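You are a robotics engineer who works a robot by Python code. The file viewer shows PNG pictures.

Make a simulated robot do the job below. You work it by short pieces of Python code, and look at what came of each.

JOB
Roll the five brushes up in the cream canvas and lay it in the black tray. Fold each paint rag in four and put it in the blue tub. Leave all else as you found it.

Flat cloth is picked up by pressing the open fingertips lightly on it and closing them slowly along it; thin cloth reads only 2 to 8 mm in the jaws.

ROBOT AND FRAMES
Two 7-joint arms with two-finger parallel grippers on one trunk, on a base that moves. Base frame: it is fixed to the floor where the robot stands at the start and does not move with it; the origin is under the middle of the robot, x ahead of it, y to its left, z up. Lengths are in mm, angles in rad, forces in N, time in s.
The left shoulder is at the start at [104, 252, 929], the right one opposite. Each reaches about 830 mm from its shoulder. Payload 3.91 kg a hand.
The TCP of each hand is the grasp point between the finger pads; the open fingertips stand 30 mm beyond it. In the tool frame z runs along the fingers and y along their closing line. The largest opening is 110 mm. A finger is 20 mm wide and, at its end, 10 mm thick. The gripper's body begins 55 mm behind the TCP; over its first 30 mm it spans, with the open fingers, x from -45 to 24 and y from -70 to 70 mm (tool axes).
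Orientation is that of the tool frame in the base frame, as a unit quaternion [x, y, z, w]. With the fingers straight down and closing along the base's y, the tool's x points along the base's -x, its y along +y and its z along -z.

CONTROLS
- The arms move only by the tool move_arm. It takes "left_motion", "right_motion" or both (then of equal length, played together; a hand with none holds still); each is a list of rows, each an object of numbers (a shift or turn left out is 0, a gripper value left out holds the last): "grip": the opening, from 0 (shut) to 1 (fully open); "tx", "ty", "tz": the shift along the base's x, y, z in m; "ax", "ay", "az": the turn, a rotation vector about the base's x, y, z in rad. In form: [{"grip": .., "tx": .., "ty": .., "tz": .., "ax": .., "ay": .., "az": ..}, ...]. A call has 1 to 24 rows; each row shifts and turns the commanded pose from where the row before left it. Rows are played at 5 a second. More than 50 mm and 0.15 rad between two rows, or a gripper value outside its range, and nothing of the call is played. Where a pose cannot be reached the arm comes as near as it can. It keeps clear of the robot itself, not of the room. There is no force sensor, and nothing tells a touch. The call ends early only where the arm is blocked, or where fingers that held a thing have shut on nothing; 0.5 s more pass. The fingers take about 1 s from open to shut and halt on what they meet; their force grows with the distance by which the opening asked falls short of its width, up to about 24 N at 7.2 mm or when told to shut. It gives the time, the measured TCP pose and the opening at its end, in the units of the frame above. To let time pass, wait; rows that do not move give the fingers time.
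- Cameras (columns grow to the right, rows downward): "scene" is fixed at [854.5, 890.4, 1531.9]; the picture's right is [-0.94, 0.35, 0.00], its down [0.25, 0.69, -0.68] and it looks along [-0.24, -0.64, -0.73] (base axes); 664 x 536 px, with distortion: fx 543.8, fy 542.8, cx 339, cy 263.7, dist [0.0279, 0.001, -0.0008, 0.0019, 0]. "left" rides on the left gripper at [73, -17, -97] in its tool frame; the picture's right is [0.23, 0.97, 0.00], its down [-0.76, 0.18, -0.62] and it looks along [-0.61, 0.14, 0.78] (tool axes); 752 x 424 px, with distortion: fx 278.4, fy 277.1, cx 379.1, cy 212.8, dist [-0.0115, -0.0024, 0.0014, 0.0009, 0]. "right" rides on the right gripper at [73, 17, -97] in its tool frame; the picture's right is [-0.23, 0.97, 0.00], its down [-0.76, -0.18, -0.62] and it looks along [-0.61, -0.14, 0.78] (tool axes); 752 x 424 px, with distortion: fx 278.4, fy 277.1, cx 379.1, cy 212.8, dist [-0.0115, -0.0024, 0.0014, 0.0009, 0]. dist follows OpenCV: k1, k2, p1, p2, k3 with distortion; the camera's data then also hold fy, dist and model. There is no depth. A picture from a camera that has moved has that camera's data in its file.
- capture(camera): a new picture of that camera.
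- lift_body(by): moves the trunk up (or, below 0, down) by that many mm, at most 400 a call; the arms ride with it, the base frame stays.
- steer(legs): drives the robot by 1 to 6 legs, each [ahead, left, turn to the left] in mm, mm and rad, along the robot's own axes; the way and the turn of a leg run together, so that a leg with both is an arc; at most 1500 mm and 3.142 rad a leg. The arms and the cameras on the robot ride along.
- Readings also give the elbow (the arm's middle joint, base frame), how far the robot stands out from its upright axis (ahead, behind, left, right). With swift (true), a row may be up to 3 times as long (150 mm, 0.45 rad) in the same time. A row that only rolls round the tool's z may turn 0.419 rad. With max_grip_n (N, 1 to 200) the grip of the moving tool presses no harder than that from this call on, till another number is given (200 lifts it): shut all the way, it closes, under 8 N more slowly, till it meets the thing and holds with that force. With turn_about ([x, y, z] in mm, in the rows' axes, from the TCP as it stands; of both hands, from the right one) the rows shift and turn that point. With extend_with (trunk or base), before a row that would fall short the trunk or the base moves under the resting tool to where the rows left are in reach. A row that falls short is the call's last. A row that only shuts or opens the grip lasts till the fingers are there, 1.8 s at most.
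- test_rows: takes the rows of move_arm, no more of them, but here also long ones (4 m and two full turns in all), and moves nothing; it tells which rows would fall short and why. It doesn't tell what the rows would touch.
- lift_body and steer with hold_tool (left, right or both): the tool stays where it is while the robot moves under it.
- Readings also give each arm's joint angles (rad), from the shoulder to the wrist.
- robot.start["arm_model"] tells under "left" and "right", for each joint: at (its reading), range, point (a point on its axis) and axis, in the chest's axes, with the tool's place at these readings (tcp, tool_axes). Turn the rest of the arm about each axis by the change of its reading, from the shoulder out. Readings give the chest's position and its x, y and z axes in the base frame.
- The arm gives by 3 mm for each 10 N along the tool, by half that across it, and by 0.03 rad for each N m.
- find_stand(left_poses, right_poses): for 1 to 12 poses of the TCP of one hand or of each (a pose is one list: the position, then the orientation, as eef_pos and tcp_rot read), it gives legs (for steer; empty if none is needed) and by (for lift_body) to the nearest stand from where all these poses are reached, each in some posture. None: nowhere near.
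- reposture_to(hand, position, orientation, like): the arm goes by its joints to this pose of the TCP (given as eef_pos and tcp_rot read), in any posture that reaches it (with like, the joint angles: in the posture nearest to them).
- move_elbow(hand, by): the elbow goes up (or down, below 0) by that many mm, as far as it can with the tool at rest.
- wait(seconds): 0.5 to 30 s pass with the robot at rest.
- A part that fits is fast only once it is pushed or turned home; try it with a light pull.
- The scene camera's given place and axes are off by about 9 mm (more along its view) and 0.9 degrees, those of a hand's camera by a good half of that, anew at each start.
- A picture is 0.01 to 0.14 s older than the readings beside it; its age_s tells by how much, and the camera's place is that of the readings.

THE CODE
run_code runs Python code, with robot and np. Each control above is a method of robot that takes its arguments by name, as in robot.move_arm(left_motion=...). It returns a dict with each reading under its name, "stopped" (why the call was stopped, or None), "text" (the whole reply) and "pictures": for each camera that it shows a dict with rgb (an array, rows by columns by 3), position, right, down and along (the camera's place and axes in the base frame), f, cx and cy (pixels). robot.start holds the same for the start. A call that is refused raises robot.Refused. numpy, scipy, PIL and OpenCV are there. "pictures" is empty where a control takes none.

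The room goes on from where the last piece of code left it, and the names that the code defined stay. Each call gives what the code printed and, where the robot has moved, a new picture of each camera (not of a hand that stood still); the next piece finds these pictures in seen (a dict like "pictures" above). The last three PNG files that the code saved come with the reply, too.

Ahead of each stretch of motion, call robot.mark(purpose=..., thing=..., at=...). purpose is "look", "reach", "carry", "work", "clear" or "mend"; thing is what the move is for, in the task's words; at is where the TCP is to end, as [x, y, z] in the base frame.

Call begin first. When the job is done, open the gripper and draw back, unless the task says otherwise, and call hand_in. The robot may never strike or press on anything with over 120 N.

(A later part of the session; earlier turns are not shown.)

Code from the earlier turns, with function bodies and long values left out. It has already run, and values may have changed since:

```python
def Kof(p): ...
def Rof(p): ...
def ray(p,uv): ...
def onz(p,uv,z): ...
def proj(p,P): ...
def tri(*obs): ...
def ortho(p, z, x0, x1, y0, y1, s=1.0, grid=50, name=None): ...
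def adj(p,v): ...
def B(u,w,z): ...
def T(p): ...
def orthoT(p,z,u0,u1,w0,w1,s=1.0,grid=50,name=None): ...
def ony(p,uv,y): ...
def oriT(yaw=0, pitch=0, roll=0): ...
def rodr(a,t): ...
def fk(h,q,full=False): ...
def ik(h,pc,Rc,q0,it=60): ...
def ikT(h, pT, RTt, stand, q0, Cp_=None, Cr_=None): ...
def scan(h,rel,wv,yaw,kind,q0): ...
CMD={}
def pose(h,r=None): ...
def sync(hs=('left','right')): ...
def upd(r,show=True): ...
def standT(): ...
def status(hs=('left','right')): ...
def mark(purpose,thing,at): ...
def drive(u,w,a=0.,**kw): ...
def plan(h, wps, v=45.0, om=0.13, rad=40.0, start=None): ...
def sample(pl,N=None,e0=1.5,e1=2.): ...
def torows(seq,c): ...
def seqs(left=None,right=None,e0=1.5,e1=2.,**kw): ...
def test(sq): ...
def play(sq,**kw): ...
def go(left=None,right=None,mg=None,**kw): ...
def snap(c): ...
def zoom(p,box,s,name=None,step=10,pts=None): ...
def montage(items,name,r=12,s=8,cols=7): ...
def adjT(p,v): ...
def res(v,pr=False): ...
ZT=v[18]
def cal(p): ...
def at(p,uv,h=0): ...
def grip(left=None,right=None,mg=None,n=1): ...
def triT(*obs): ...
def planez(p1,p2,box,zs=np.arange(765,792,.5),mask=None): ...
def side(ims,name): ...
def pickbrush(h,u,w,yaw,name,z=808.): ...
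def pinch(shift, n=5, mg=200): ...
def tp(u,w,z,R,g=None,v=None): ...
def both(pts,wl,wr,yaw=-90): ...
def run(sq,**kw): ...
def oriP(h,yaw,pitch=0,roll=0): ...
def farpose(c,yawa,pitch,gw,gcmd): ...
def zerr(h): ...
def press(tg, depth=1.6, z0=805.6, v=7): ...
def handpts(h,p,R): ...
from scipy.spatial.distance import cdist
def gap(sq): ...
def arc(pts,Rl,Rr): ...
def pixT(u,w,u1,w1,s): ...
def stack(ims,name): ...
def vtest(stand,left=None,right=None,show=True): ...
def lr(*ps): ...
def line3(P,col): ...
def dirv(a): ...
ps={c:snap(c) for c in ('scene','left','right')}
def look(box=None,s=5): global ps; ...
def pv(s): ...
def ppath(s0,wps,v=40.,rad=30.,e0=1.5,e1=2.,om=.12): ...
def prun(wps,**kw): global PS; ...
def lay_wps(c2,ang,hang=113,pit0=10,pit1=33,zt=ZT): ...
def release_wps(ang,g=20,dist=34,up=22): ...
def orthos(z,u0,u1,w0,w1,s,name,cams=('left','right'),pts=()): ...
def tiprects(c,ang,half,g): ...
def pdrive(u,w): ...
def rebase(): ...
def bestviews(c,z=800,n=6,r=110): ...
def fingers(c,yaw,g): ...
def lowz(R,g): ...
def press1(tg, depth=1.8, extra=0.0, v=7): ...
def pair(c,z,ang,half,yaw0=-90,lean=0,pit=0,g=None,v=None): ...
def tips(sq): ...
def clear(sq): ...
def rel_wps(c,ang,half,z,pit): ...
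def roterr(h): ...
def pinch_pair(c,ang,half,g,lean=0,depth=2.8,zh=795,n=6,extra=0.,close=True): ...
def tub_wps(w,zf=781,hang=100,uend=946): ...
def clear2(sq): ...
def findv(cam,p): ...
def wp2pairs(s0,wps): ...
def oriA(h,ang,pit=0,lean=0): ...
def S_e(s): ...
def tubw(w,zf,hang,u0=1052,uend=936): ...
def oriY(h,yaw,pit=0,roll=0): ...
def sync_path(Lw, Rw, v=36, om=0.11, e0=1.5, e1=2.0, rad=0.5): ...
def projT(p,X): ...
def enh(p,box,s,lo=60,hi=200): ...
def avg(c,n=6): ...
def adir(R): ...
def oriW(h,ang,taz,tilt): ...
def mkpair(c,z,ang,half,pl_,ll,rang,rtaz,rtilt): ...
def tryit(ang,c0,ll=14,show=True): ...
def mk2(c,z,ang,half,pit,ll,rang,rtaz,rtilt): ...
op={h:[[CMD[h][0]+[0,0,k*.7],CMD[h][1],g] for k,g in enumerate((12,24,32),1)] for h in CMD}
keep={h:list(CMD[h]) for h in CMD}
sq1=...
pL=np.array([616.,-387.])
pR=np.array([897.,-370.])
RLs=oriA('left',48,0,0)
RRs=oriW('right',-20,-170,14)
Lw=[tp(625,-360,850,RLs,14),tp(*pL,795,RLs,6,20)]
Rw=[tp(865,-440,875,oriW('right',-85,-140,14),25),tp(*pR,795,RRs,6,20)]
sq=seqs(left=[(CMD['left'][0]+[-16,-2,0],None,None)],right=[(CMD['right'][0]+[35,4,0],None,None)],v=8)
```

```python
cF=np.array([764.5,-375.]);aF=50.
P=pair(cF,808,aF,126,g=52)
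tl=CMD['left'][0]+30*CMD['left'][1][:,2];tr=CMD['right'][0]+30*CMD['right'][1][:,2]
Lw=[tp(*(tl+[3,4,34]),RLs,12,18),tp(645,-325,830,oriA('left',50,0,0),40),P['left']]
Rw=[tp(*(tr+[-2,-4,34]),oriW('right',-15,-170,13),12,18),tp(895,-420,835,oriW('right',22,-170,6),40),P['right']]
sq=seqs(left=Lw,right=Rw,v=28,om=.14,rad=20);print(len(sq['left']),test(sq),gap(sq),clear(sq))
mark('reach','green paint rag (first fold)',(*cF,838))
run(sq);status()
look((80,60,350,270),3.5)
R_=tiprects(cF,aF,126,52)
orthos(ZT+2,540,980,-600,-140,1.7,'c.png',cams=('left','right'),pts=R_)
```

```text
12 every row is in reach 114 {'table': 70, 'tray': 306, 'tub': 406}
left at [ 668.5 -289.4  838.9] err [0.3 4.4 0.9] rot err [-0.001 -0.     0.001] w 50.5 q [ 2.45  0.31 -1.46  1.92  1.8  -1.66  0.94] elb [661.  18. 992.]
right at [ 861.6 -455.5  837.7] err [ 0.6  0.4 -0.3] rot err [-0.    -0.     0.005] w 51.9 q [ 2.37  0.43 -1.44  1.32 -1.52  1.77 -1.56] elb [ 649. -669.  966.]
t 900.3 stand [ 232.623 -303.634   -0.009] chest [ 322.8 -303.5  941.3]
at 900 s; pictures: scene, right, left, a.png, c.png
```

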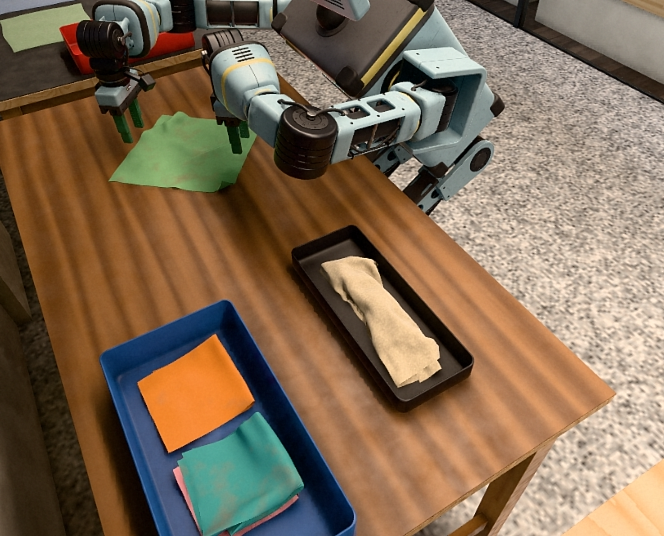

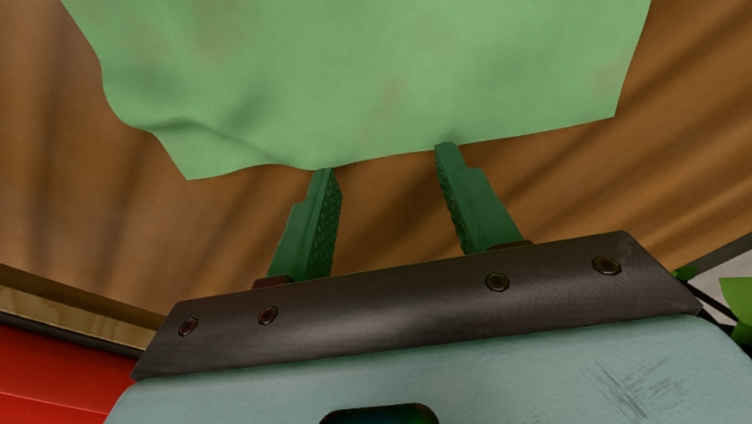

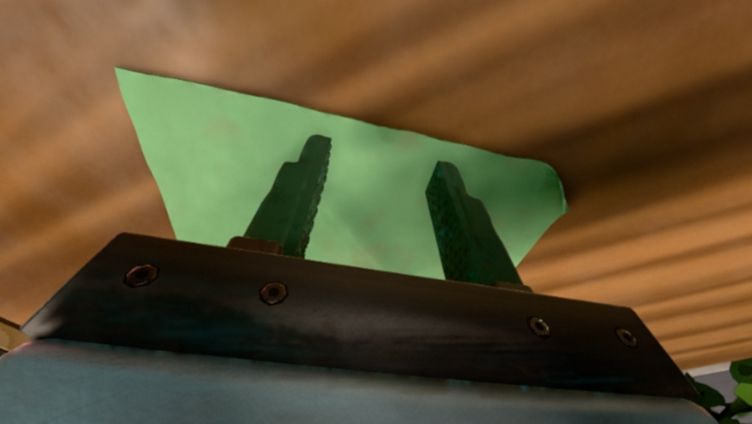

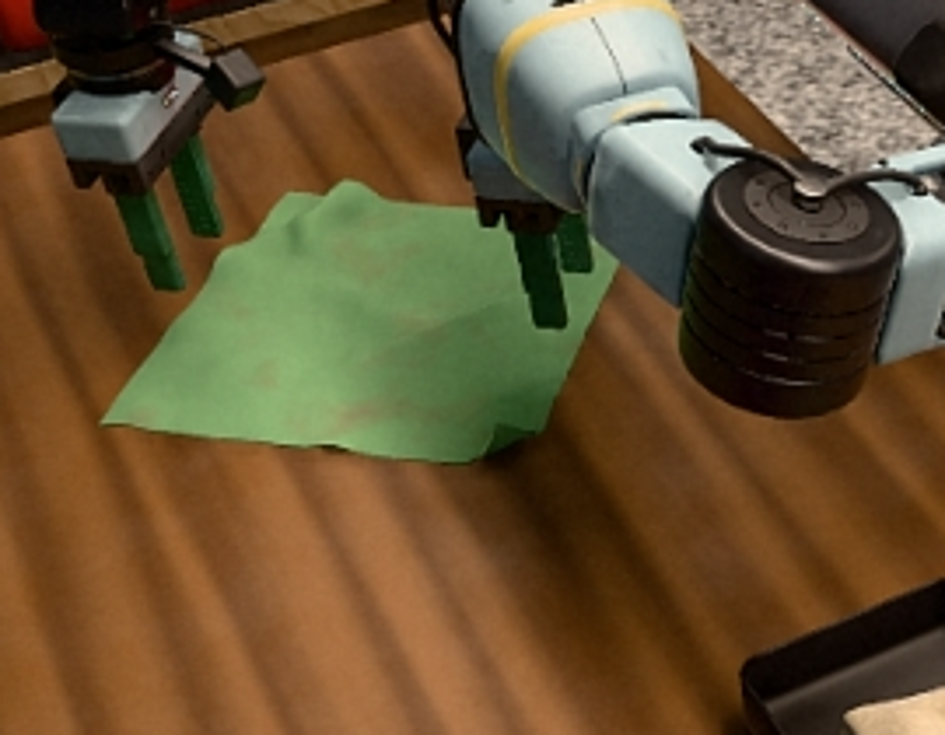

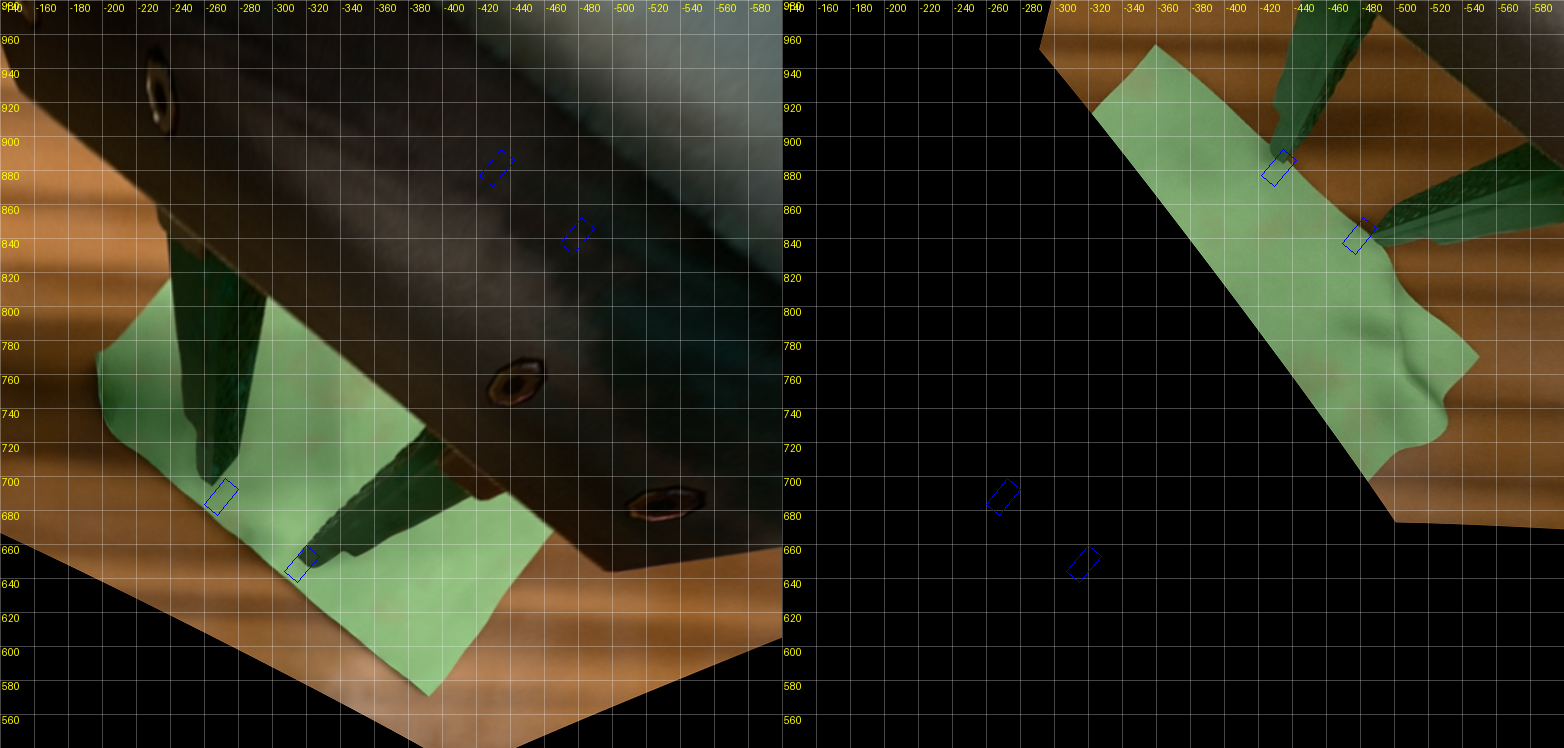

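```python
cF=cF-3.3*dirv(50)+.5*dirv(140);hF=123.5
mark('reach','green paint rag (first fold)',(*cF,807))
pinch_pair(cF,aF,hF,52,depth=2.6,zh=792)
PS=dict(u=cF[0],w=cF[1],z=777.,ang=aF,half=hF,ll=0.,lr=0.,pit=0.,g=0.)
mark('work','green paint rag (first fold)',(*cF,830))
prun([dict(z=800.,v=8)]);status()
look((80,60,350,270),3.5)
```

```text
give {'left': 3.4, 'right': 1.9} z {'left': 809.1, 'right': 807.6} tilt {'left': -0.0005, 'right': -0.0024}
left at [ 667.9 -292.9  809. ] err [0.4 4.7 3.7] rot err [-0.003 -0.001  0.003] w 2.7 q [ 2.4   0.3  -1.49  1.93  1.74 -1.62  0.96] elb [664.  17. 975.]
right at [ 856.6 -455.6  807.5] err [0.  0.9 1.5] rot err [ 0.001 -0.007 -0.003] w 2.7 q [ 2.32  0.46 -1.45  1.37 -1.55  1.72 -1.53] elb [ 647. -677.  950.]
t 905.9 stand [ 232.722 -303.652   -0.009] chest [ 322.4 -303.6  941.3]
rows 5 gap 109
left at [ 668.  -292.9  830.3] err [0.5 4.7 0.3] rot err [-0.002  0.003  0.003] w 2.7 q [ 2.43  0.3  -1.46  1.92  1.78 -1.66  0.95] elb [662.  15. 985.]
right at [ 857.  -456.   830.1] err [0.3 0.6 0.1] rot err [-0.    -0.005 -0.003] w 2.7 q [ 2.35  0.45 -1.44  1.35 -1.53  1.76 -1.53] elb [ 648. -676.  961.]
t 907.2 stand [ 232.722 -303.652   -0.009] chest [ 322.8 -303.5  941.3]
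at 907 s; pictures: scene, right, left, a.png
```

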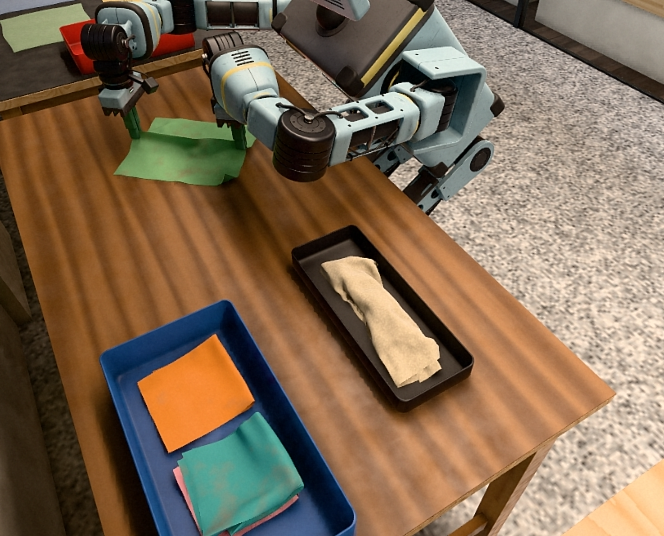

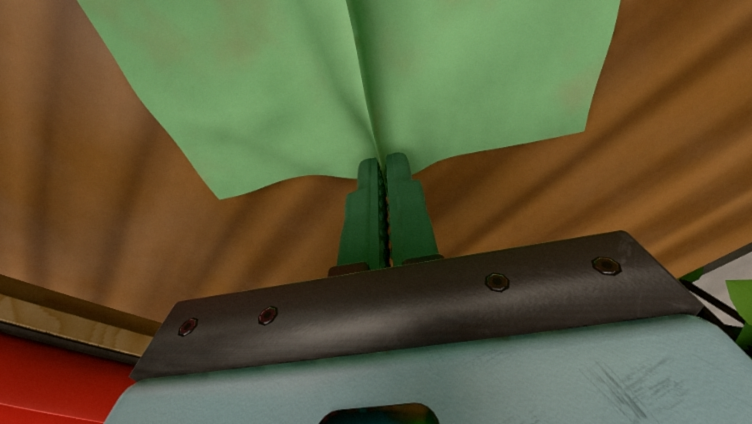

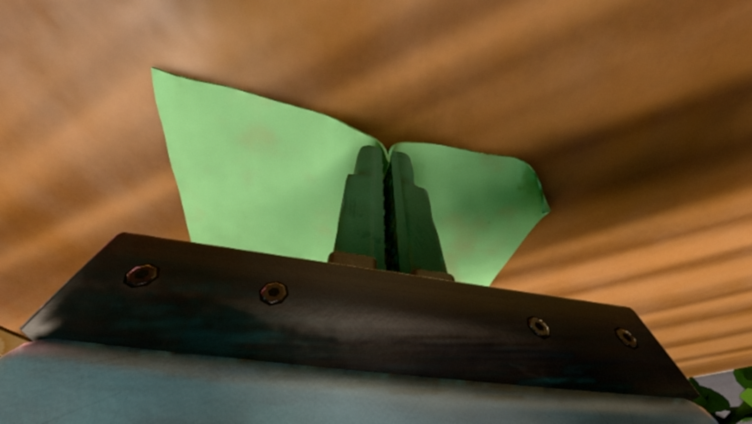

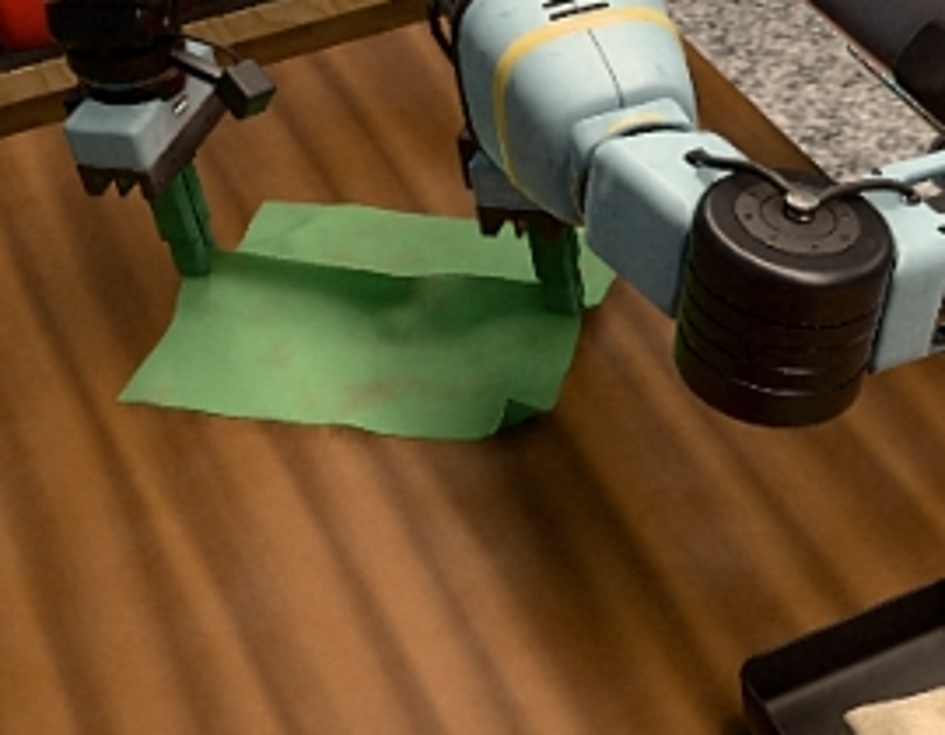

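```python
c0=np.array([648.,-446.]);d=dirv(42)
wps=[dict(z=915.,half=124.5,v=28),dict(c=c0,z=930.,ang=42.,pit=6.,v=30)]
wl=[dict(c=c0+12*d,z=ZT+127,pit=9,v=20),dict(c=c0+34*d,z=ZT+111,pit=13,v=20),dict(c=c0+102*d,z=ZT+45,pit=25,v=22),dict(c=c0+144*d,z=ZT+13,pit=32,v=16)]
sq,cur=ppath(PS,wps+wl);print(len(sq['left']),test(sq),gap(sq),clear(sq))
mark('work','green paint rag (first fold)',(c0[0],c0[1],960))
prun(wps);status()
look((130,20,330,160),4.8)
zoom(ps['left'],(320,50,460,200),5,'b.png',step=0)
```

```text
21 every row is in reach 110 {'table': 47, 'tray': 228, 'tub': 308}
rows 11 gap 110
left at [ 567.5 -347.3  960.4] err [0.2 3.9 0.6] rot err [0.005 0.004 0.004] w 2.7 q [ 2.64  0.11 -1.22  1.85  2.12 -1.72  1.05] elb [ 646.  -44. 1062.]
right at [ 734.2 -535.9  959.8] err [ 0.6  0.5 -0. ] rot err [-0.002 -0.001  0.005] w 2.7 q [ 2.68  0.73 -1.47  1.7  -1.16  2.   -1.25] elb [ 579. -756. 1040.]
t 909.8 stand [ 232.722 -303.652   -0.009] chest [ 322.7 -303.5  941.6]
at 910 s; pictures: scene, right, left, a.png, b.png
```

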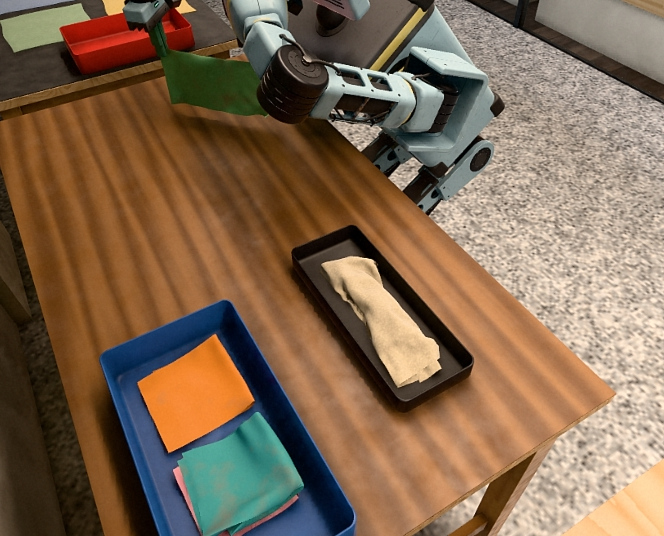

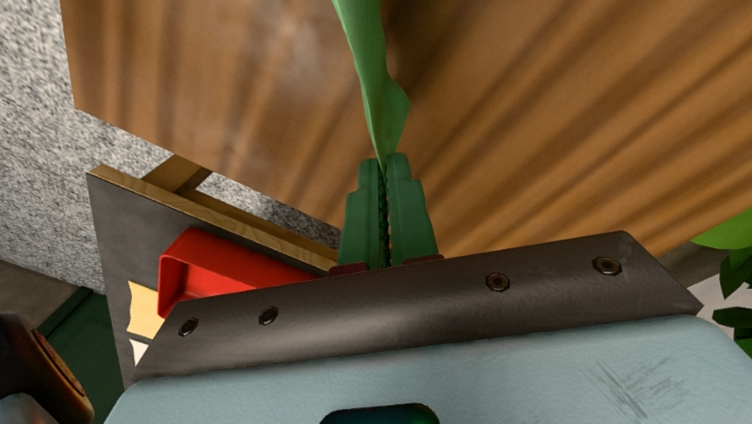

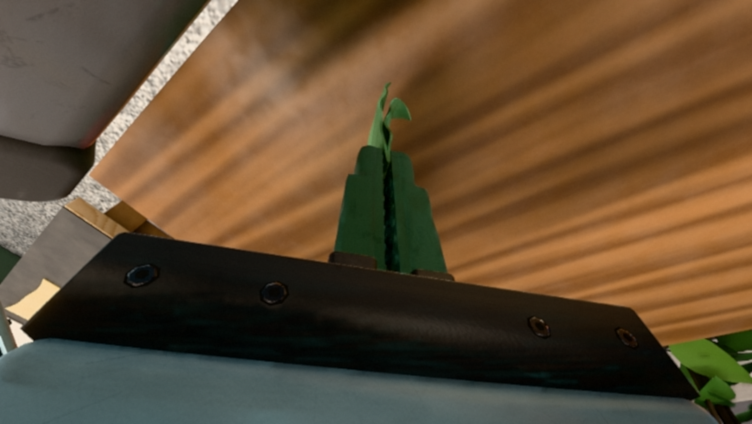

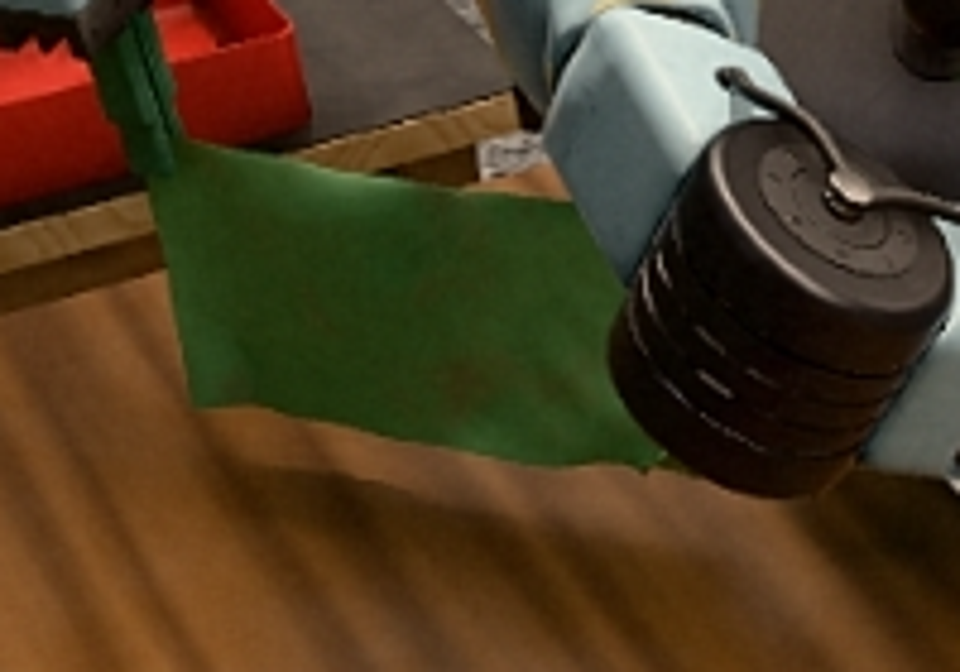

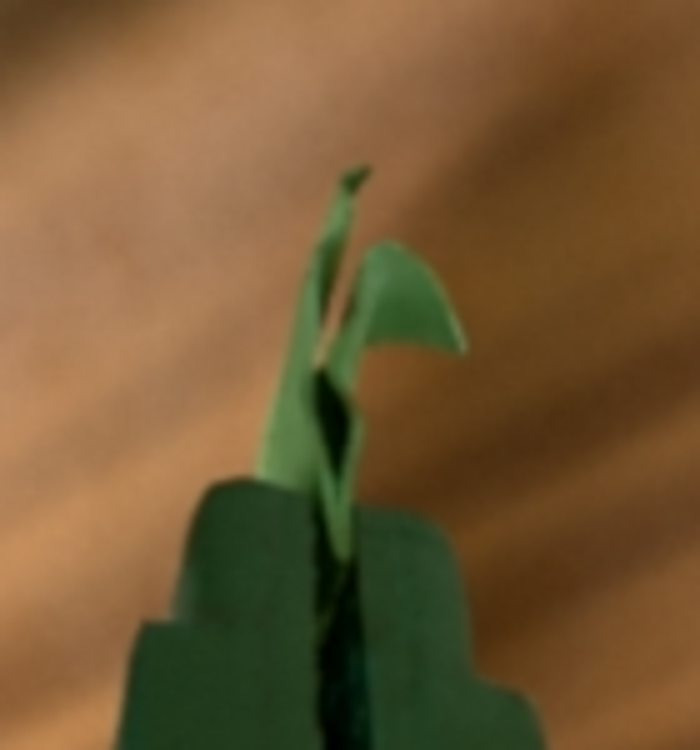

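```python
ce=c0+144*d
mark('work','green paint rag (first fold)',(*ce,817))
prun(wl);status()
look()
orthos(ZT+3,520,880,-560,-200,2.2,'c.png',cams=('left','right'))
```

```text
rows 13 gap 111
left at [ 684.1 -241.4  815.9] err [0.4 4.9 0.2] rot err [ 0.004  0.001 -0.001] w 2.7 q [ 2.12  0.56 -1.25  1.82  2.03 -1.59  0.48] elb [637.  98. 896.]
right at [ 850.7 -430.6  815.3] err [ 0.5  0.9 -0.6] rot err [-0.004 -0.002 -0.001] w 2.7 q [ 2.51 -0.02 -2.06  0.71 -1.09  2.01 -1.68] elb [ 662. -523.  996.]
t 913.6 stand [ 232.722 -303.652   -0.009] chest [ 322.9 -303.6  941.2]
at 914 s; pictures: scene, right, left, c.png
```

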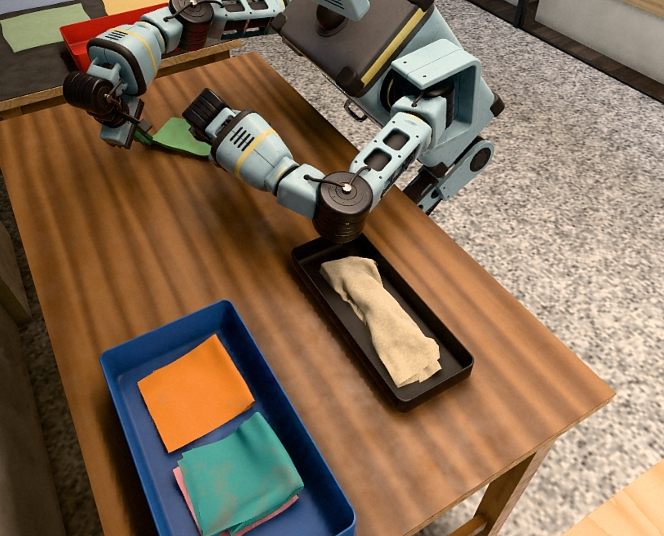

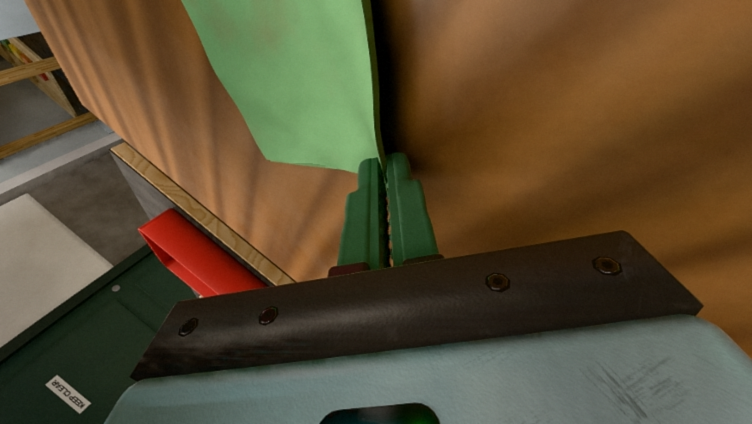

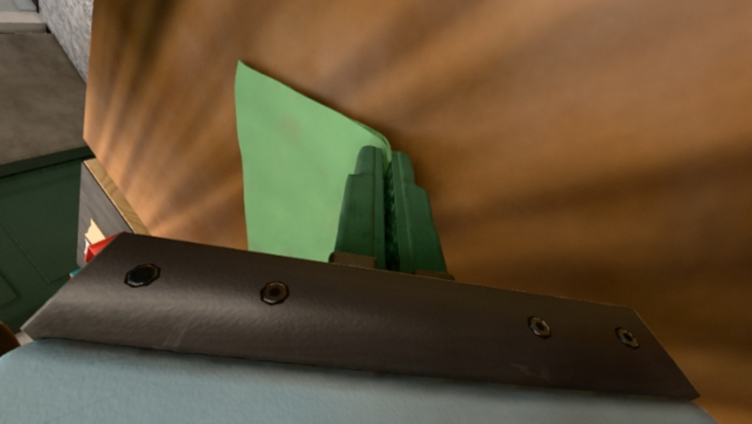

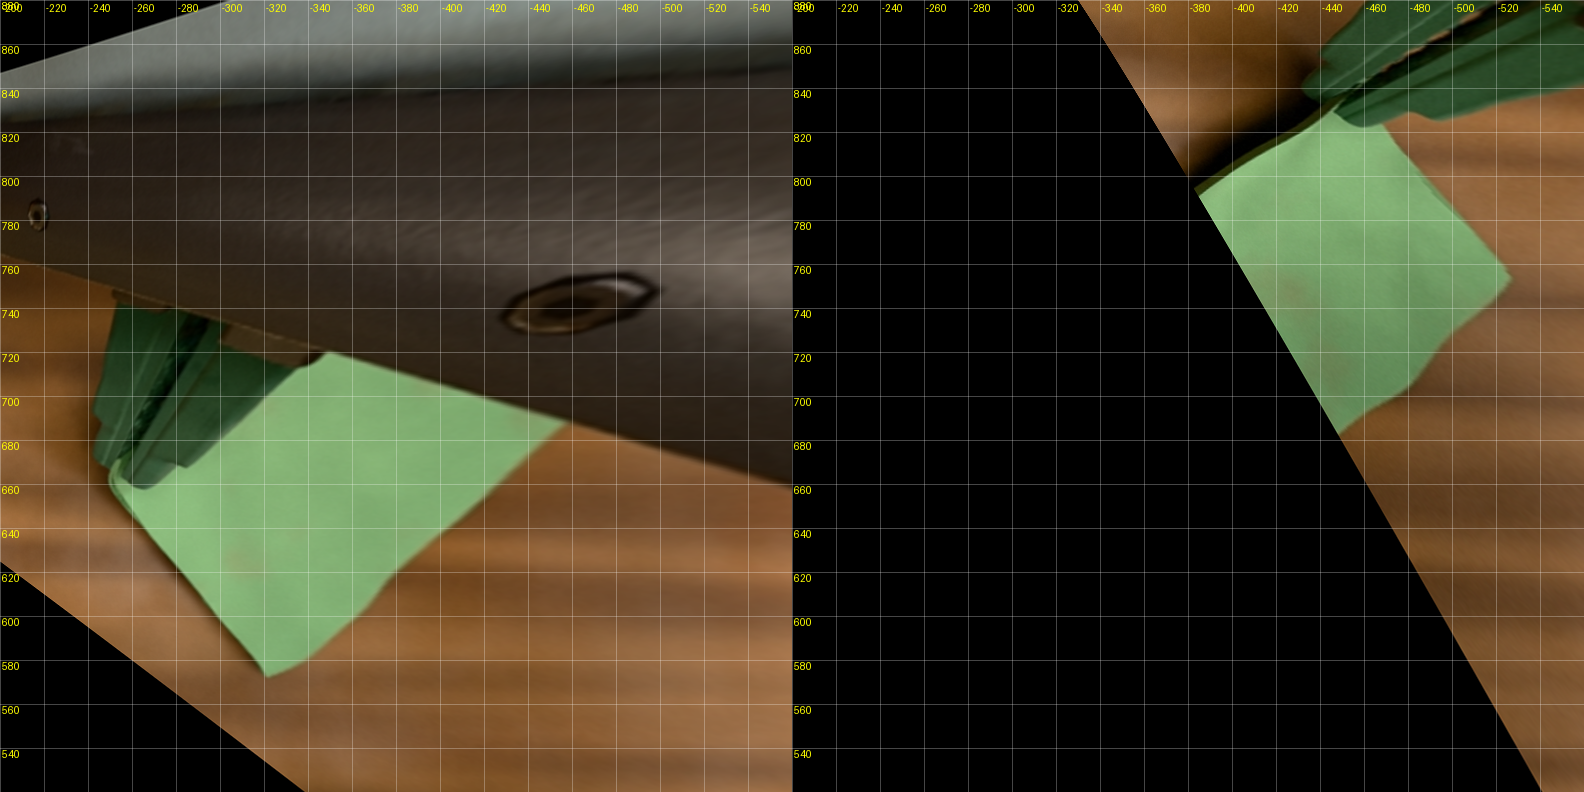

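```python
cs=ce-50*d
wps=rel_wps(ce,42,124.5,790.4,32)+[dict(c=cs,z=862,ang=-3,half=92,ll=6,lr=12,pit=0,g=50),dict(z=828,ang=-48,half=58,ll=10,lr=19,g=62)]
sq,cur=ppath(PS,wps);print(len(sq['left']),test(sq),gap(sq),clear(sq))
mark('clear','green paint rag',(*cs,858))
prun(wps);status()
look((100,60,370,270),3.5)
orthos(ZT+3,520,880,-560,-200,2.2,'c.png',cams=('left','right'))
```

```text
23 every row is in reach 53 {'table': 47, 'tray': 227, 'tub': 309}
rows 23 gap 53
left at [ 765.3 -336.7  857.8] err [0.3 4.3 0.3] rot err [ 0.003 -0.006  0.002] w 62.7 q [ 2.34  0.12 -1.32  1.36  1.76 -1.77 -1.11] elb [672. -43. 964.]
right at [ 668.5 -427.6  856.2] err [ 0.9  0.9 -0.2] rot err [-0.001 -0.002  0.006] w 60.6 q [ 2.65  0.79 -1.61  2.3  -1.44  1.33  0.78] elb [ 571. -773. 1025.]
t 918.9 stand [ 232.722 -303.652   -0.009] chest [ 322.8 -303.5  941.5]
at 919 s; pictures: scene, right, left, a.png, c.png
```

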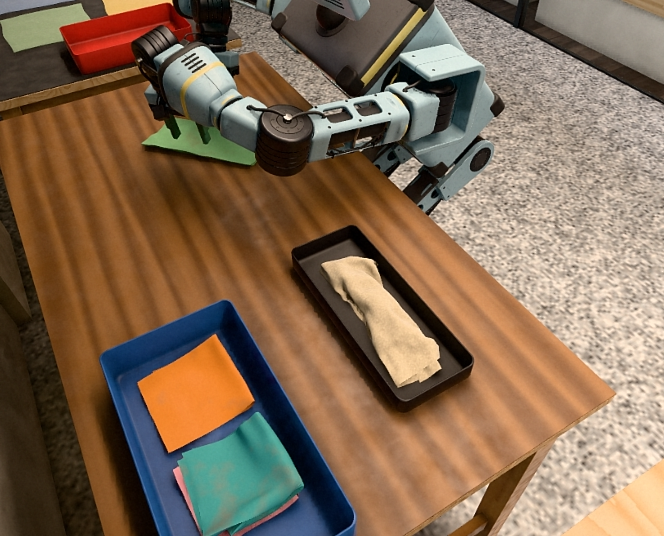

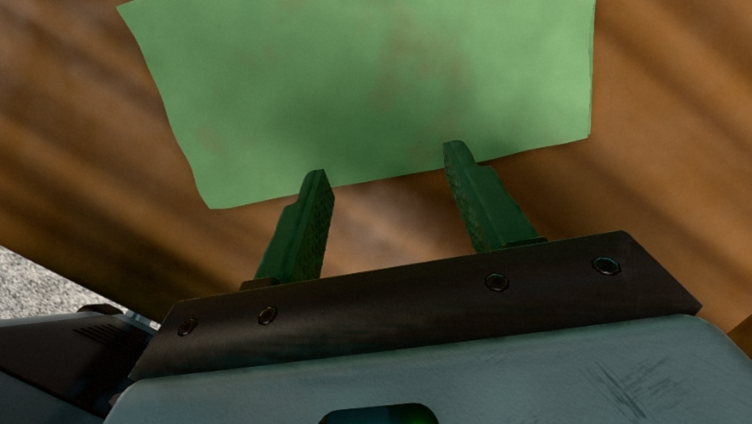

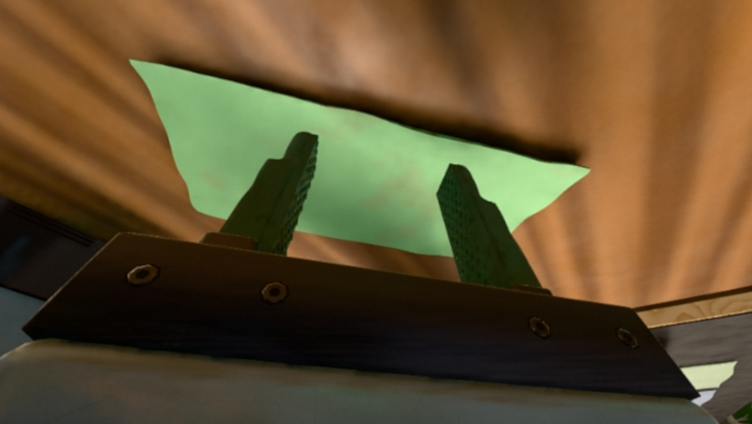

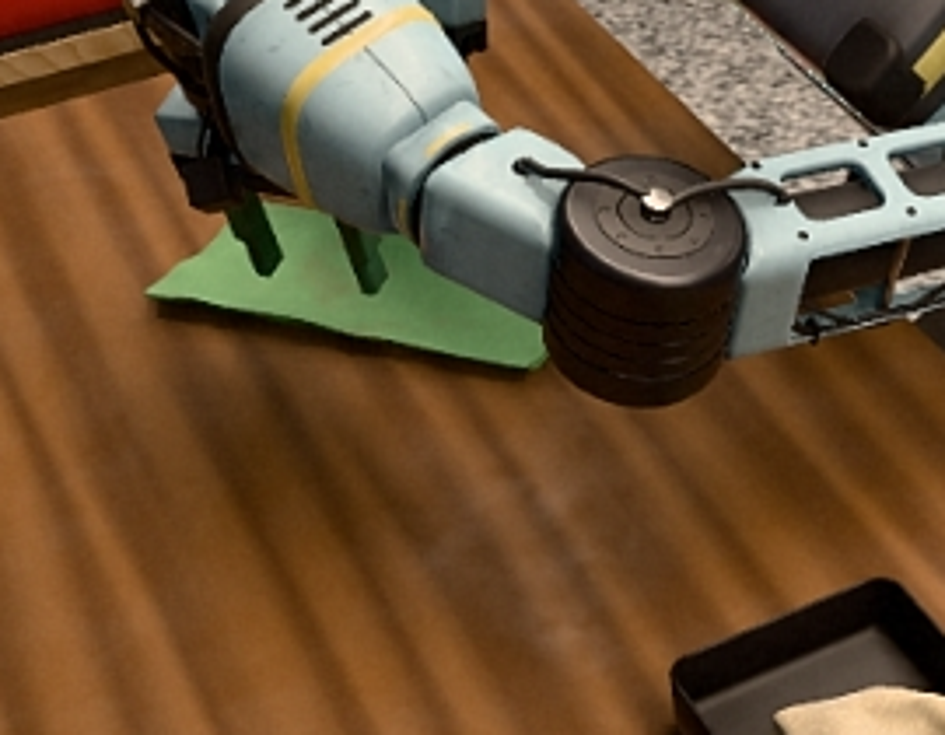

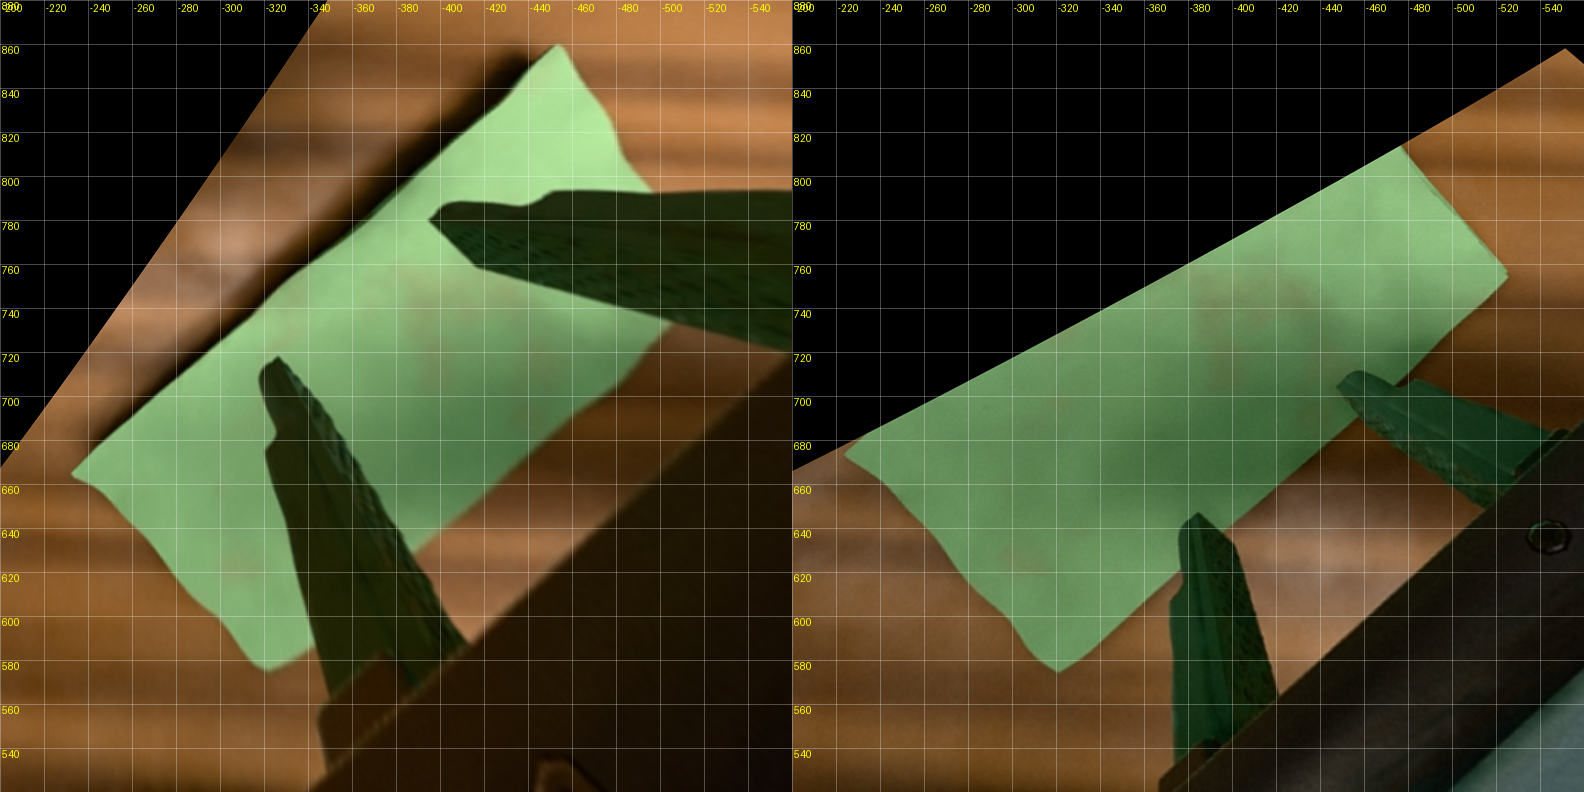

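```python
aS=-49.;cS=np.array([665.,-423.])+68.5*dirv(41)+1.*dirv(aS);hS=47.5
P=pair(cS,777.5,aS,hS,lean=(10,20),g=66)
print(cS,cdist(handpts('left',*P['left'][:2]),handpts('right',*P['right'][:2])).min())
mark('reach','green paint rag (second fold)',(*cS,807))
pinch_pair(cS,aS,hS,66,lean=(10,20),depth=2.8,n=7,zh=800,extra=1.0)
PS=dict(u=cS[0],w=cS[1],z=778.,ang=aS,half=hS,ll=10.,lr=20.,pit=0.,g=0.)
look()
a=zoom(ps['right'],(160,0,640,300),1.7,None,step=0);b=zoom(ps['left'],(130,20,610,320),1.7,None,step=0)
side([a,b],'a.png')
```

```text
[ 717.354 -378.815] 34.28084774241461
give {'left': 2.8, 'right': 4.6} z {'left': 809.4, 'right': 810.3} tilt {'left': -0.0023, 'right': -0.0044}
left at [ 757.2 -340.1  809.4] err [-0.1  4.4  2.7] rot err [-0.005 -0.006  0.004] w 13.3 q [ 2.27  0.14 -1.38  1.44  1.71 -1.69 -1.1 ] elb [674. -36. 937.]
right at [ 674.7 -415.5  810.3] err [0.9 1.2 4.1] rot err [ 0.003 -0.008  0.001] w 12.5 q [ 2.55  0.76 -1.67  2.33 -1.62  1.27  0.87] elb [ 587. -765. 1001.]
t 924.7 stand [ 232.722 -303.652   -0.009] chest [ 322.2 -303.1  941.7]
at 925 s; pictures: scene, right, left, a.png
```

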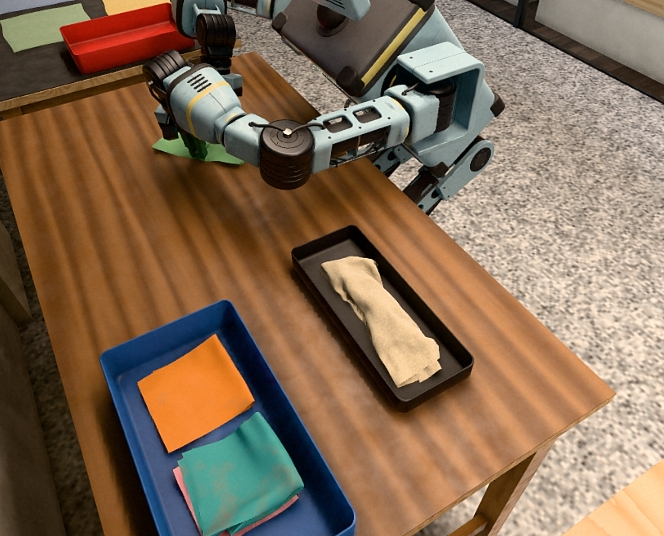

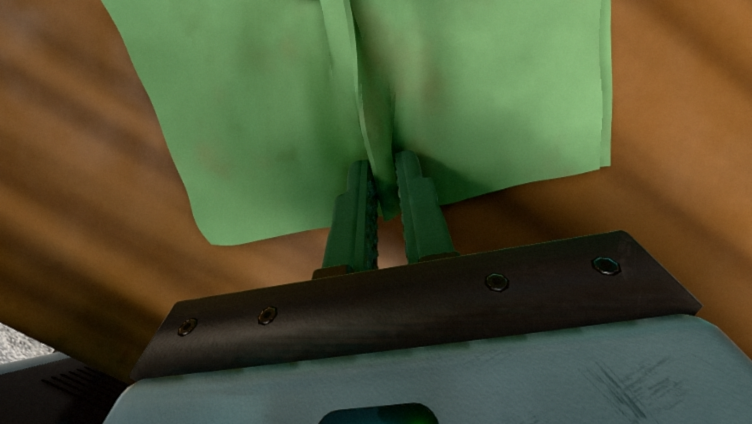

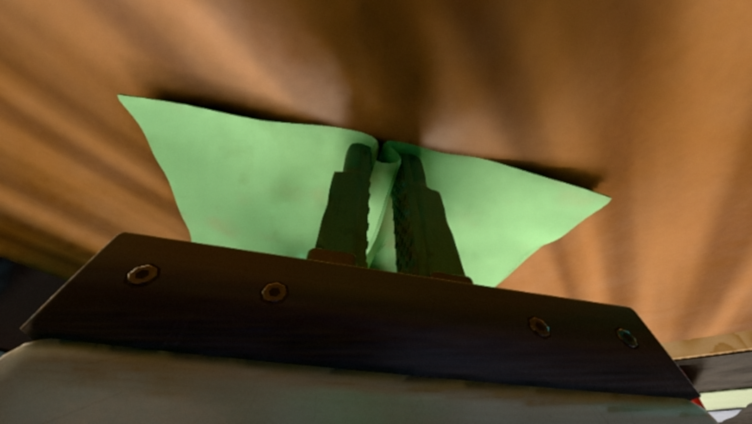

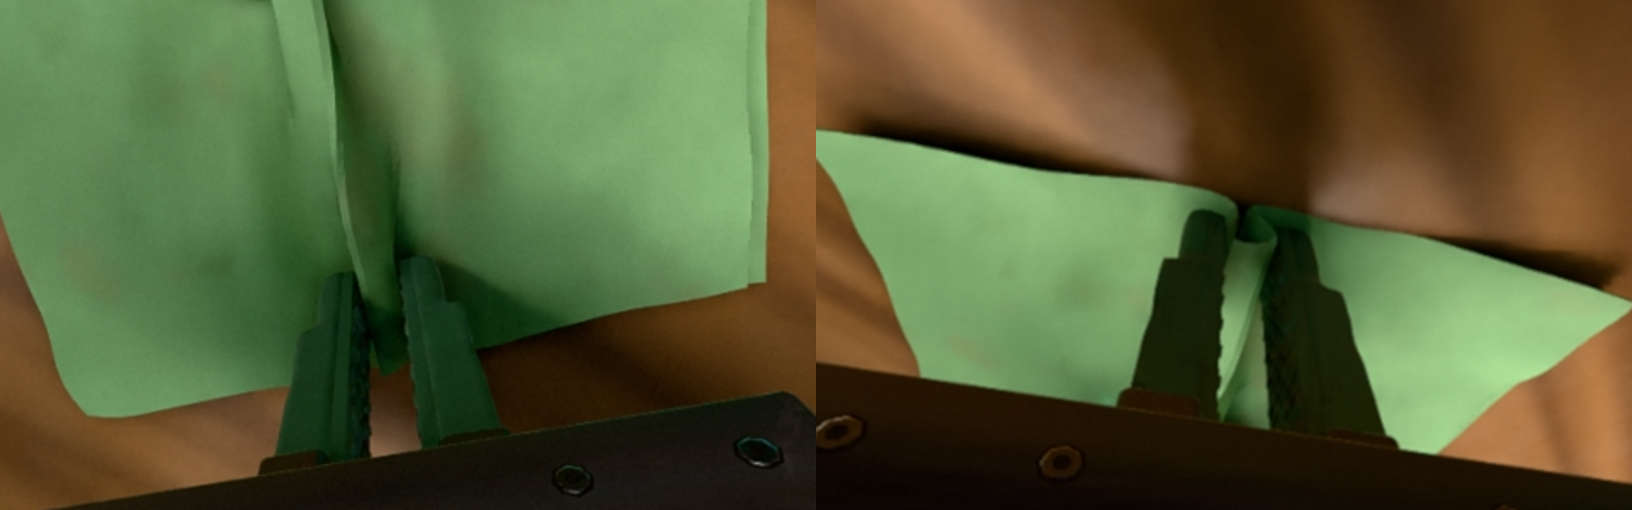

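```python
sq={'left':[[CMD['left'][0]+[0,0,dz],CMD['left'][1],0.] for dz in (1.5,2.5,2.5,2.5)],'right':[[CMD['right'][0]+[0,0,dz],CMD['right'][1],0.] for dz in (2,3.8,3.8,3.8)]}
play(sq);status()
look()
a=zoom(ps['right'],(300,60,460,260),5,None,step=0);b=zoom(ps['left'],(310,100,470,300),5,None,step=0)
side([a,b],'a.png')
```

```text
left at [ 757.5 -340.   809.8] err [0.2 4.4 0.6] rot err [-0.003 -0.006  0.006] w 12.7 q [ 2.27  0.14 -1.38  1.44  1.71 -1.69 -1.1 ] elb [673. -36. 938.]
right at [ 674.8 -415.4  810.9] err [1.  1.3 0.9] rot err [-0.001 -0.003  0.003] w 12.0 q [ 2.57  0.76 -1.68  2.32 -1.61  1.26  0.87] elb [ 586. -764. 1006.]
t 925.6 stand [ 232.722 -303.652   -0.009] chest [ 322.2 -303.3  942.9]
at 926 s; pictures: scene, a.png
```

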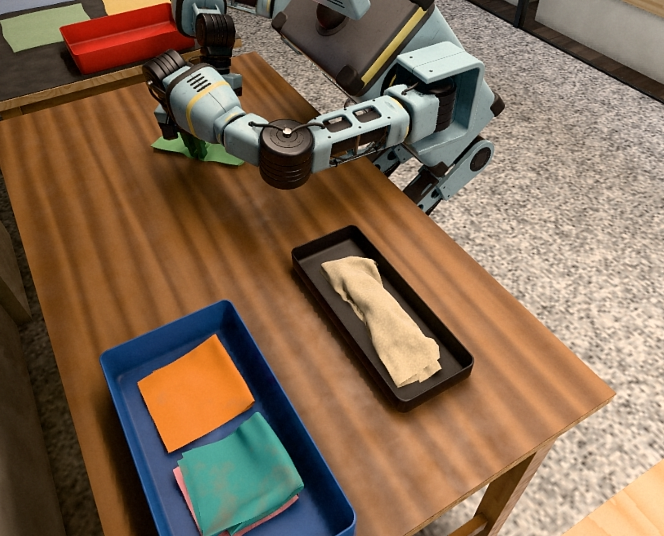

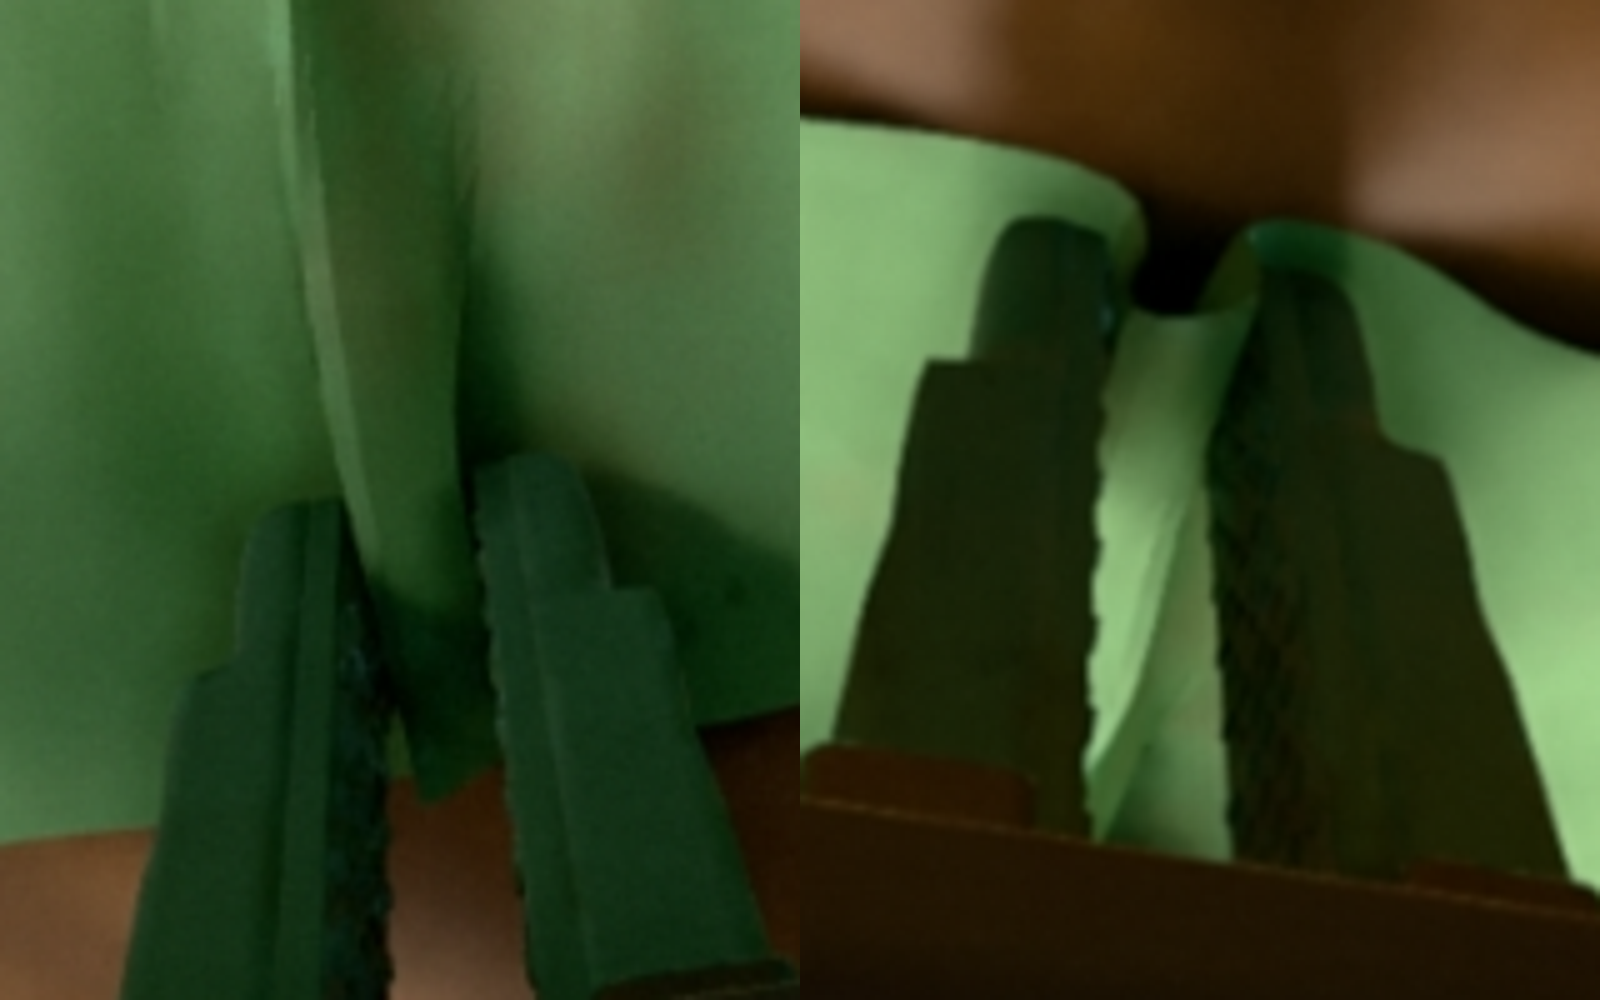

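```python
mark('mend','green paint rag (pinch again)',(*cS,807))
base_={h:CMD[h][0].copy() for h in CMD}
gs=[22,33,44,55,66,66]
sq={h:[[base_[h]+[0,0,-1.8],CMD[h][1],float(g)] for g in gs] for h in CMD}
for h in CMD:
    sq[h]+=[[base_[h]+[0,0,5],CMD[h][1],66.],[base_[h]+[0,0,9],CMD[h][1],60.],[base_[h]+[0,0,9],CMD[h][1],54.],[base_[h]+[0,0,9],CMD[h][1],54.]]
play(sq);status()
look()
R_=tiprects(cS,aS,hS,54)
orthos(ZT+3,520,880,-560,-200,2.2,'c.png',cams=('left','right'),pts=R_)
```

```text
left at [ 757.7 -339.6  818.7] err [0.4 4.8 0.5] rot err [ 0.001 -0.005 -0.002] w 53.6 q [ 2.28  0.13 -1.36  1.43  1.72 -1.71 -1.1 ] elb [674. -38. 943.]
right at [ 674.5 -415.5  818.2] err [ 0.7  1.3 -0.8] rot err [ 0.001 -0.     0.001] w 53.9 q [ 2.58  0.76 -1.66  2.32 -1.58  1.27  0.86] elb [ 585. -764. 1009.]
t 928.5 stand [ 232.722 -303.652   -0.009] chest [ 322.4 -303.4  942.9]
at 929 s; pictures: scene, right, left, c.png
```

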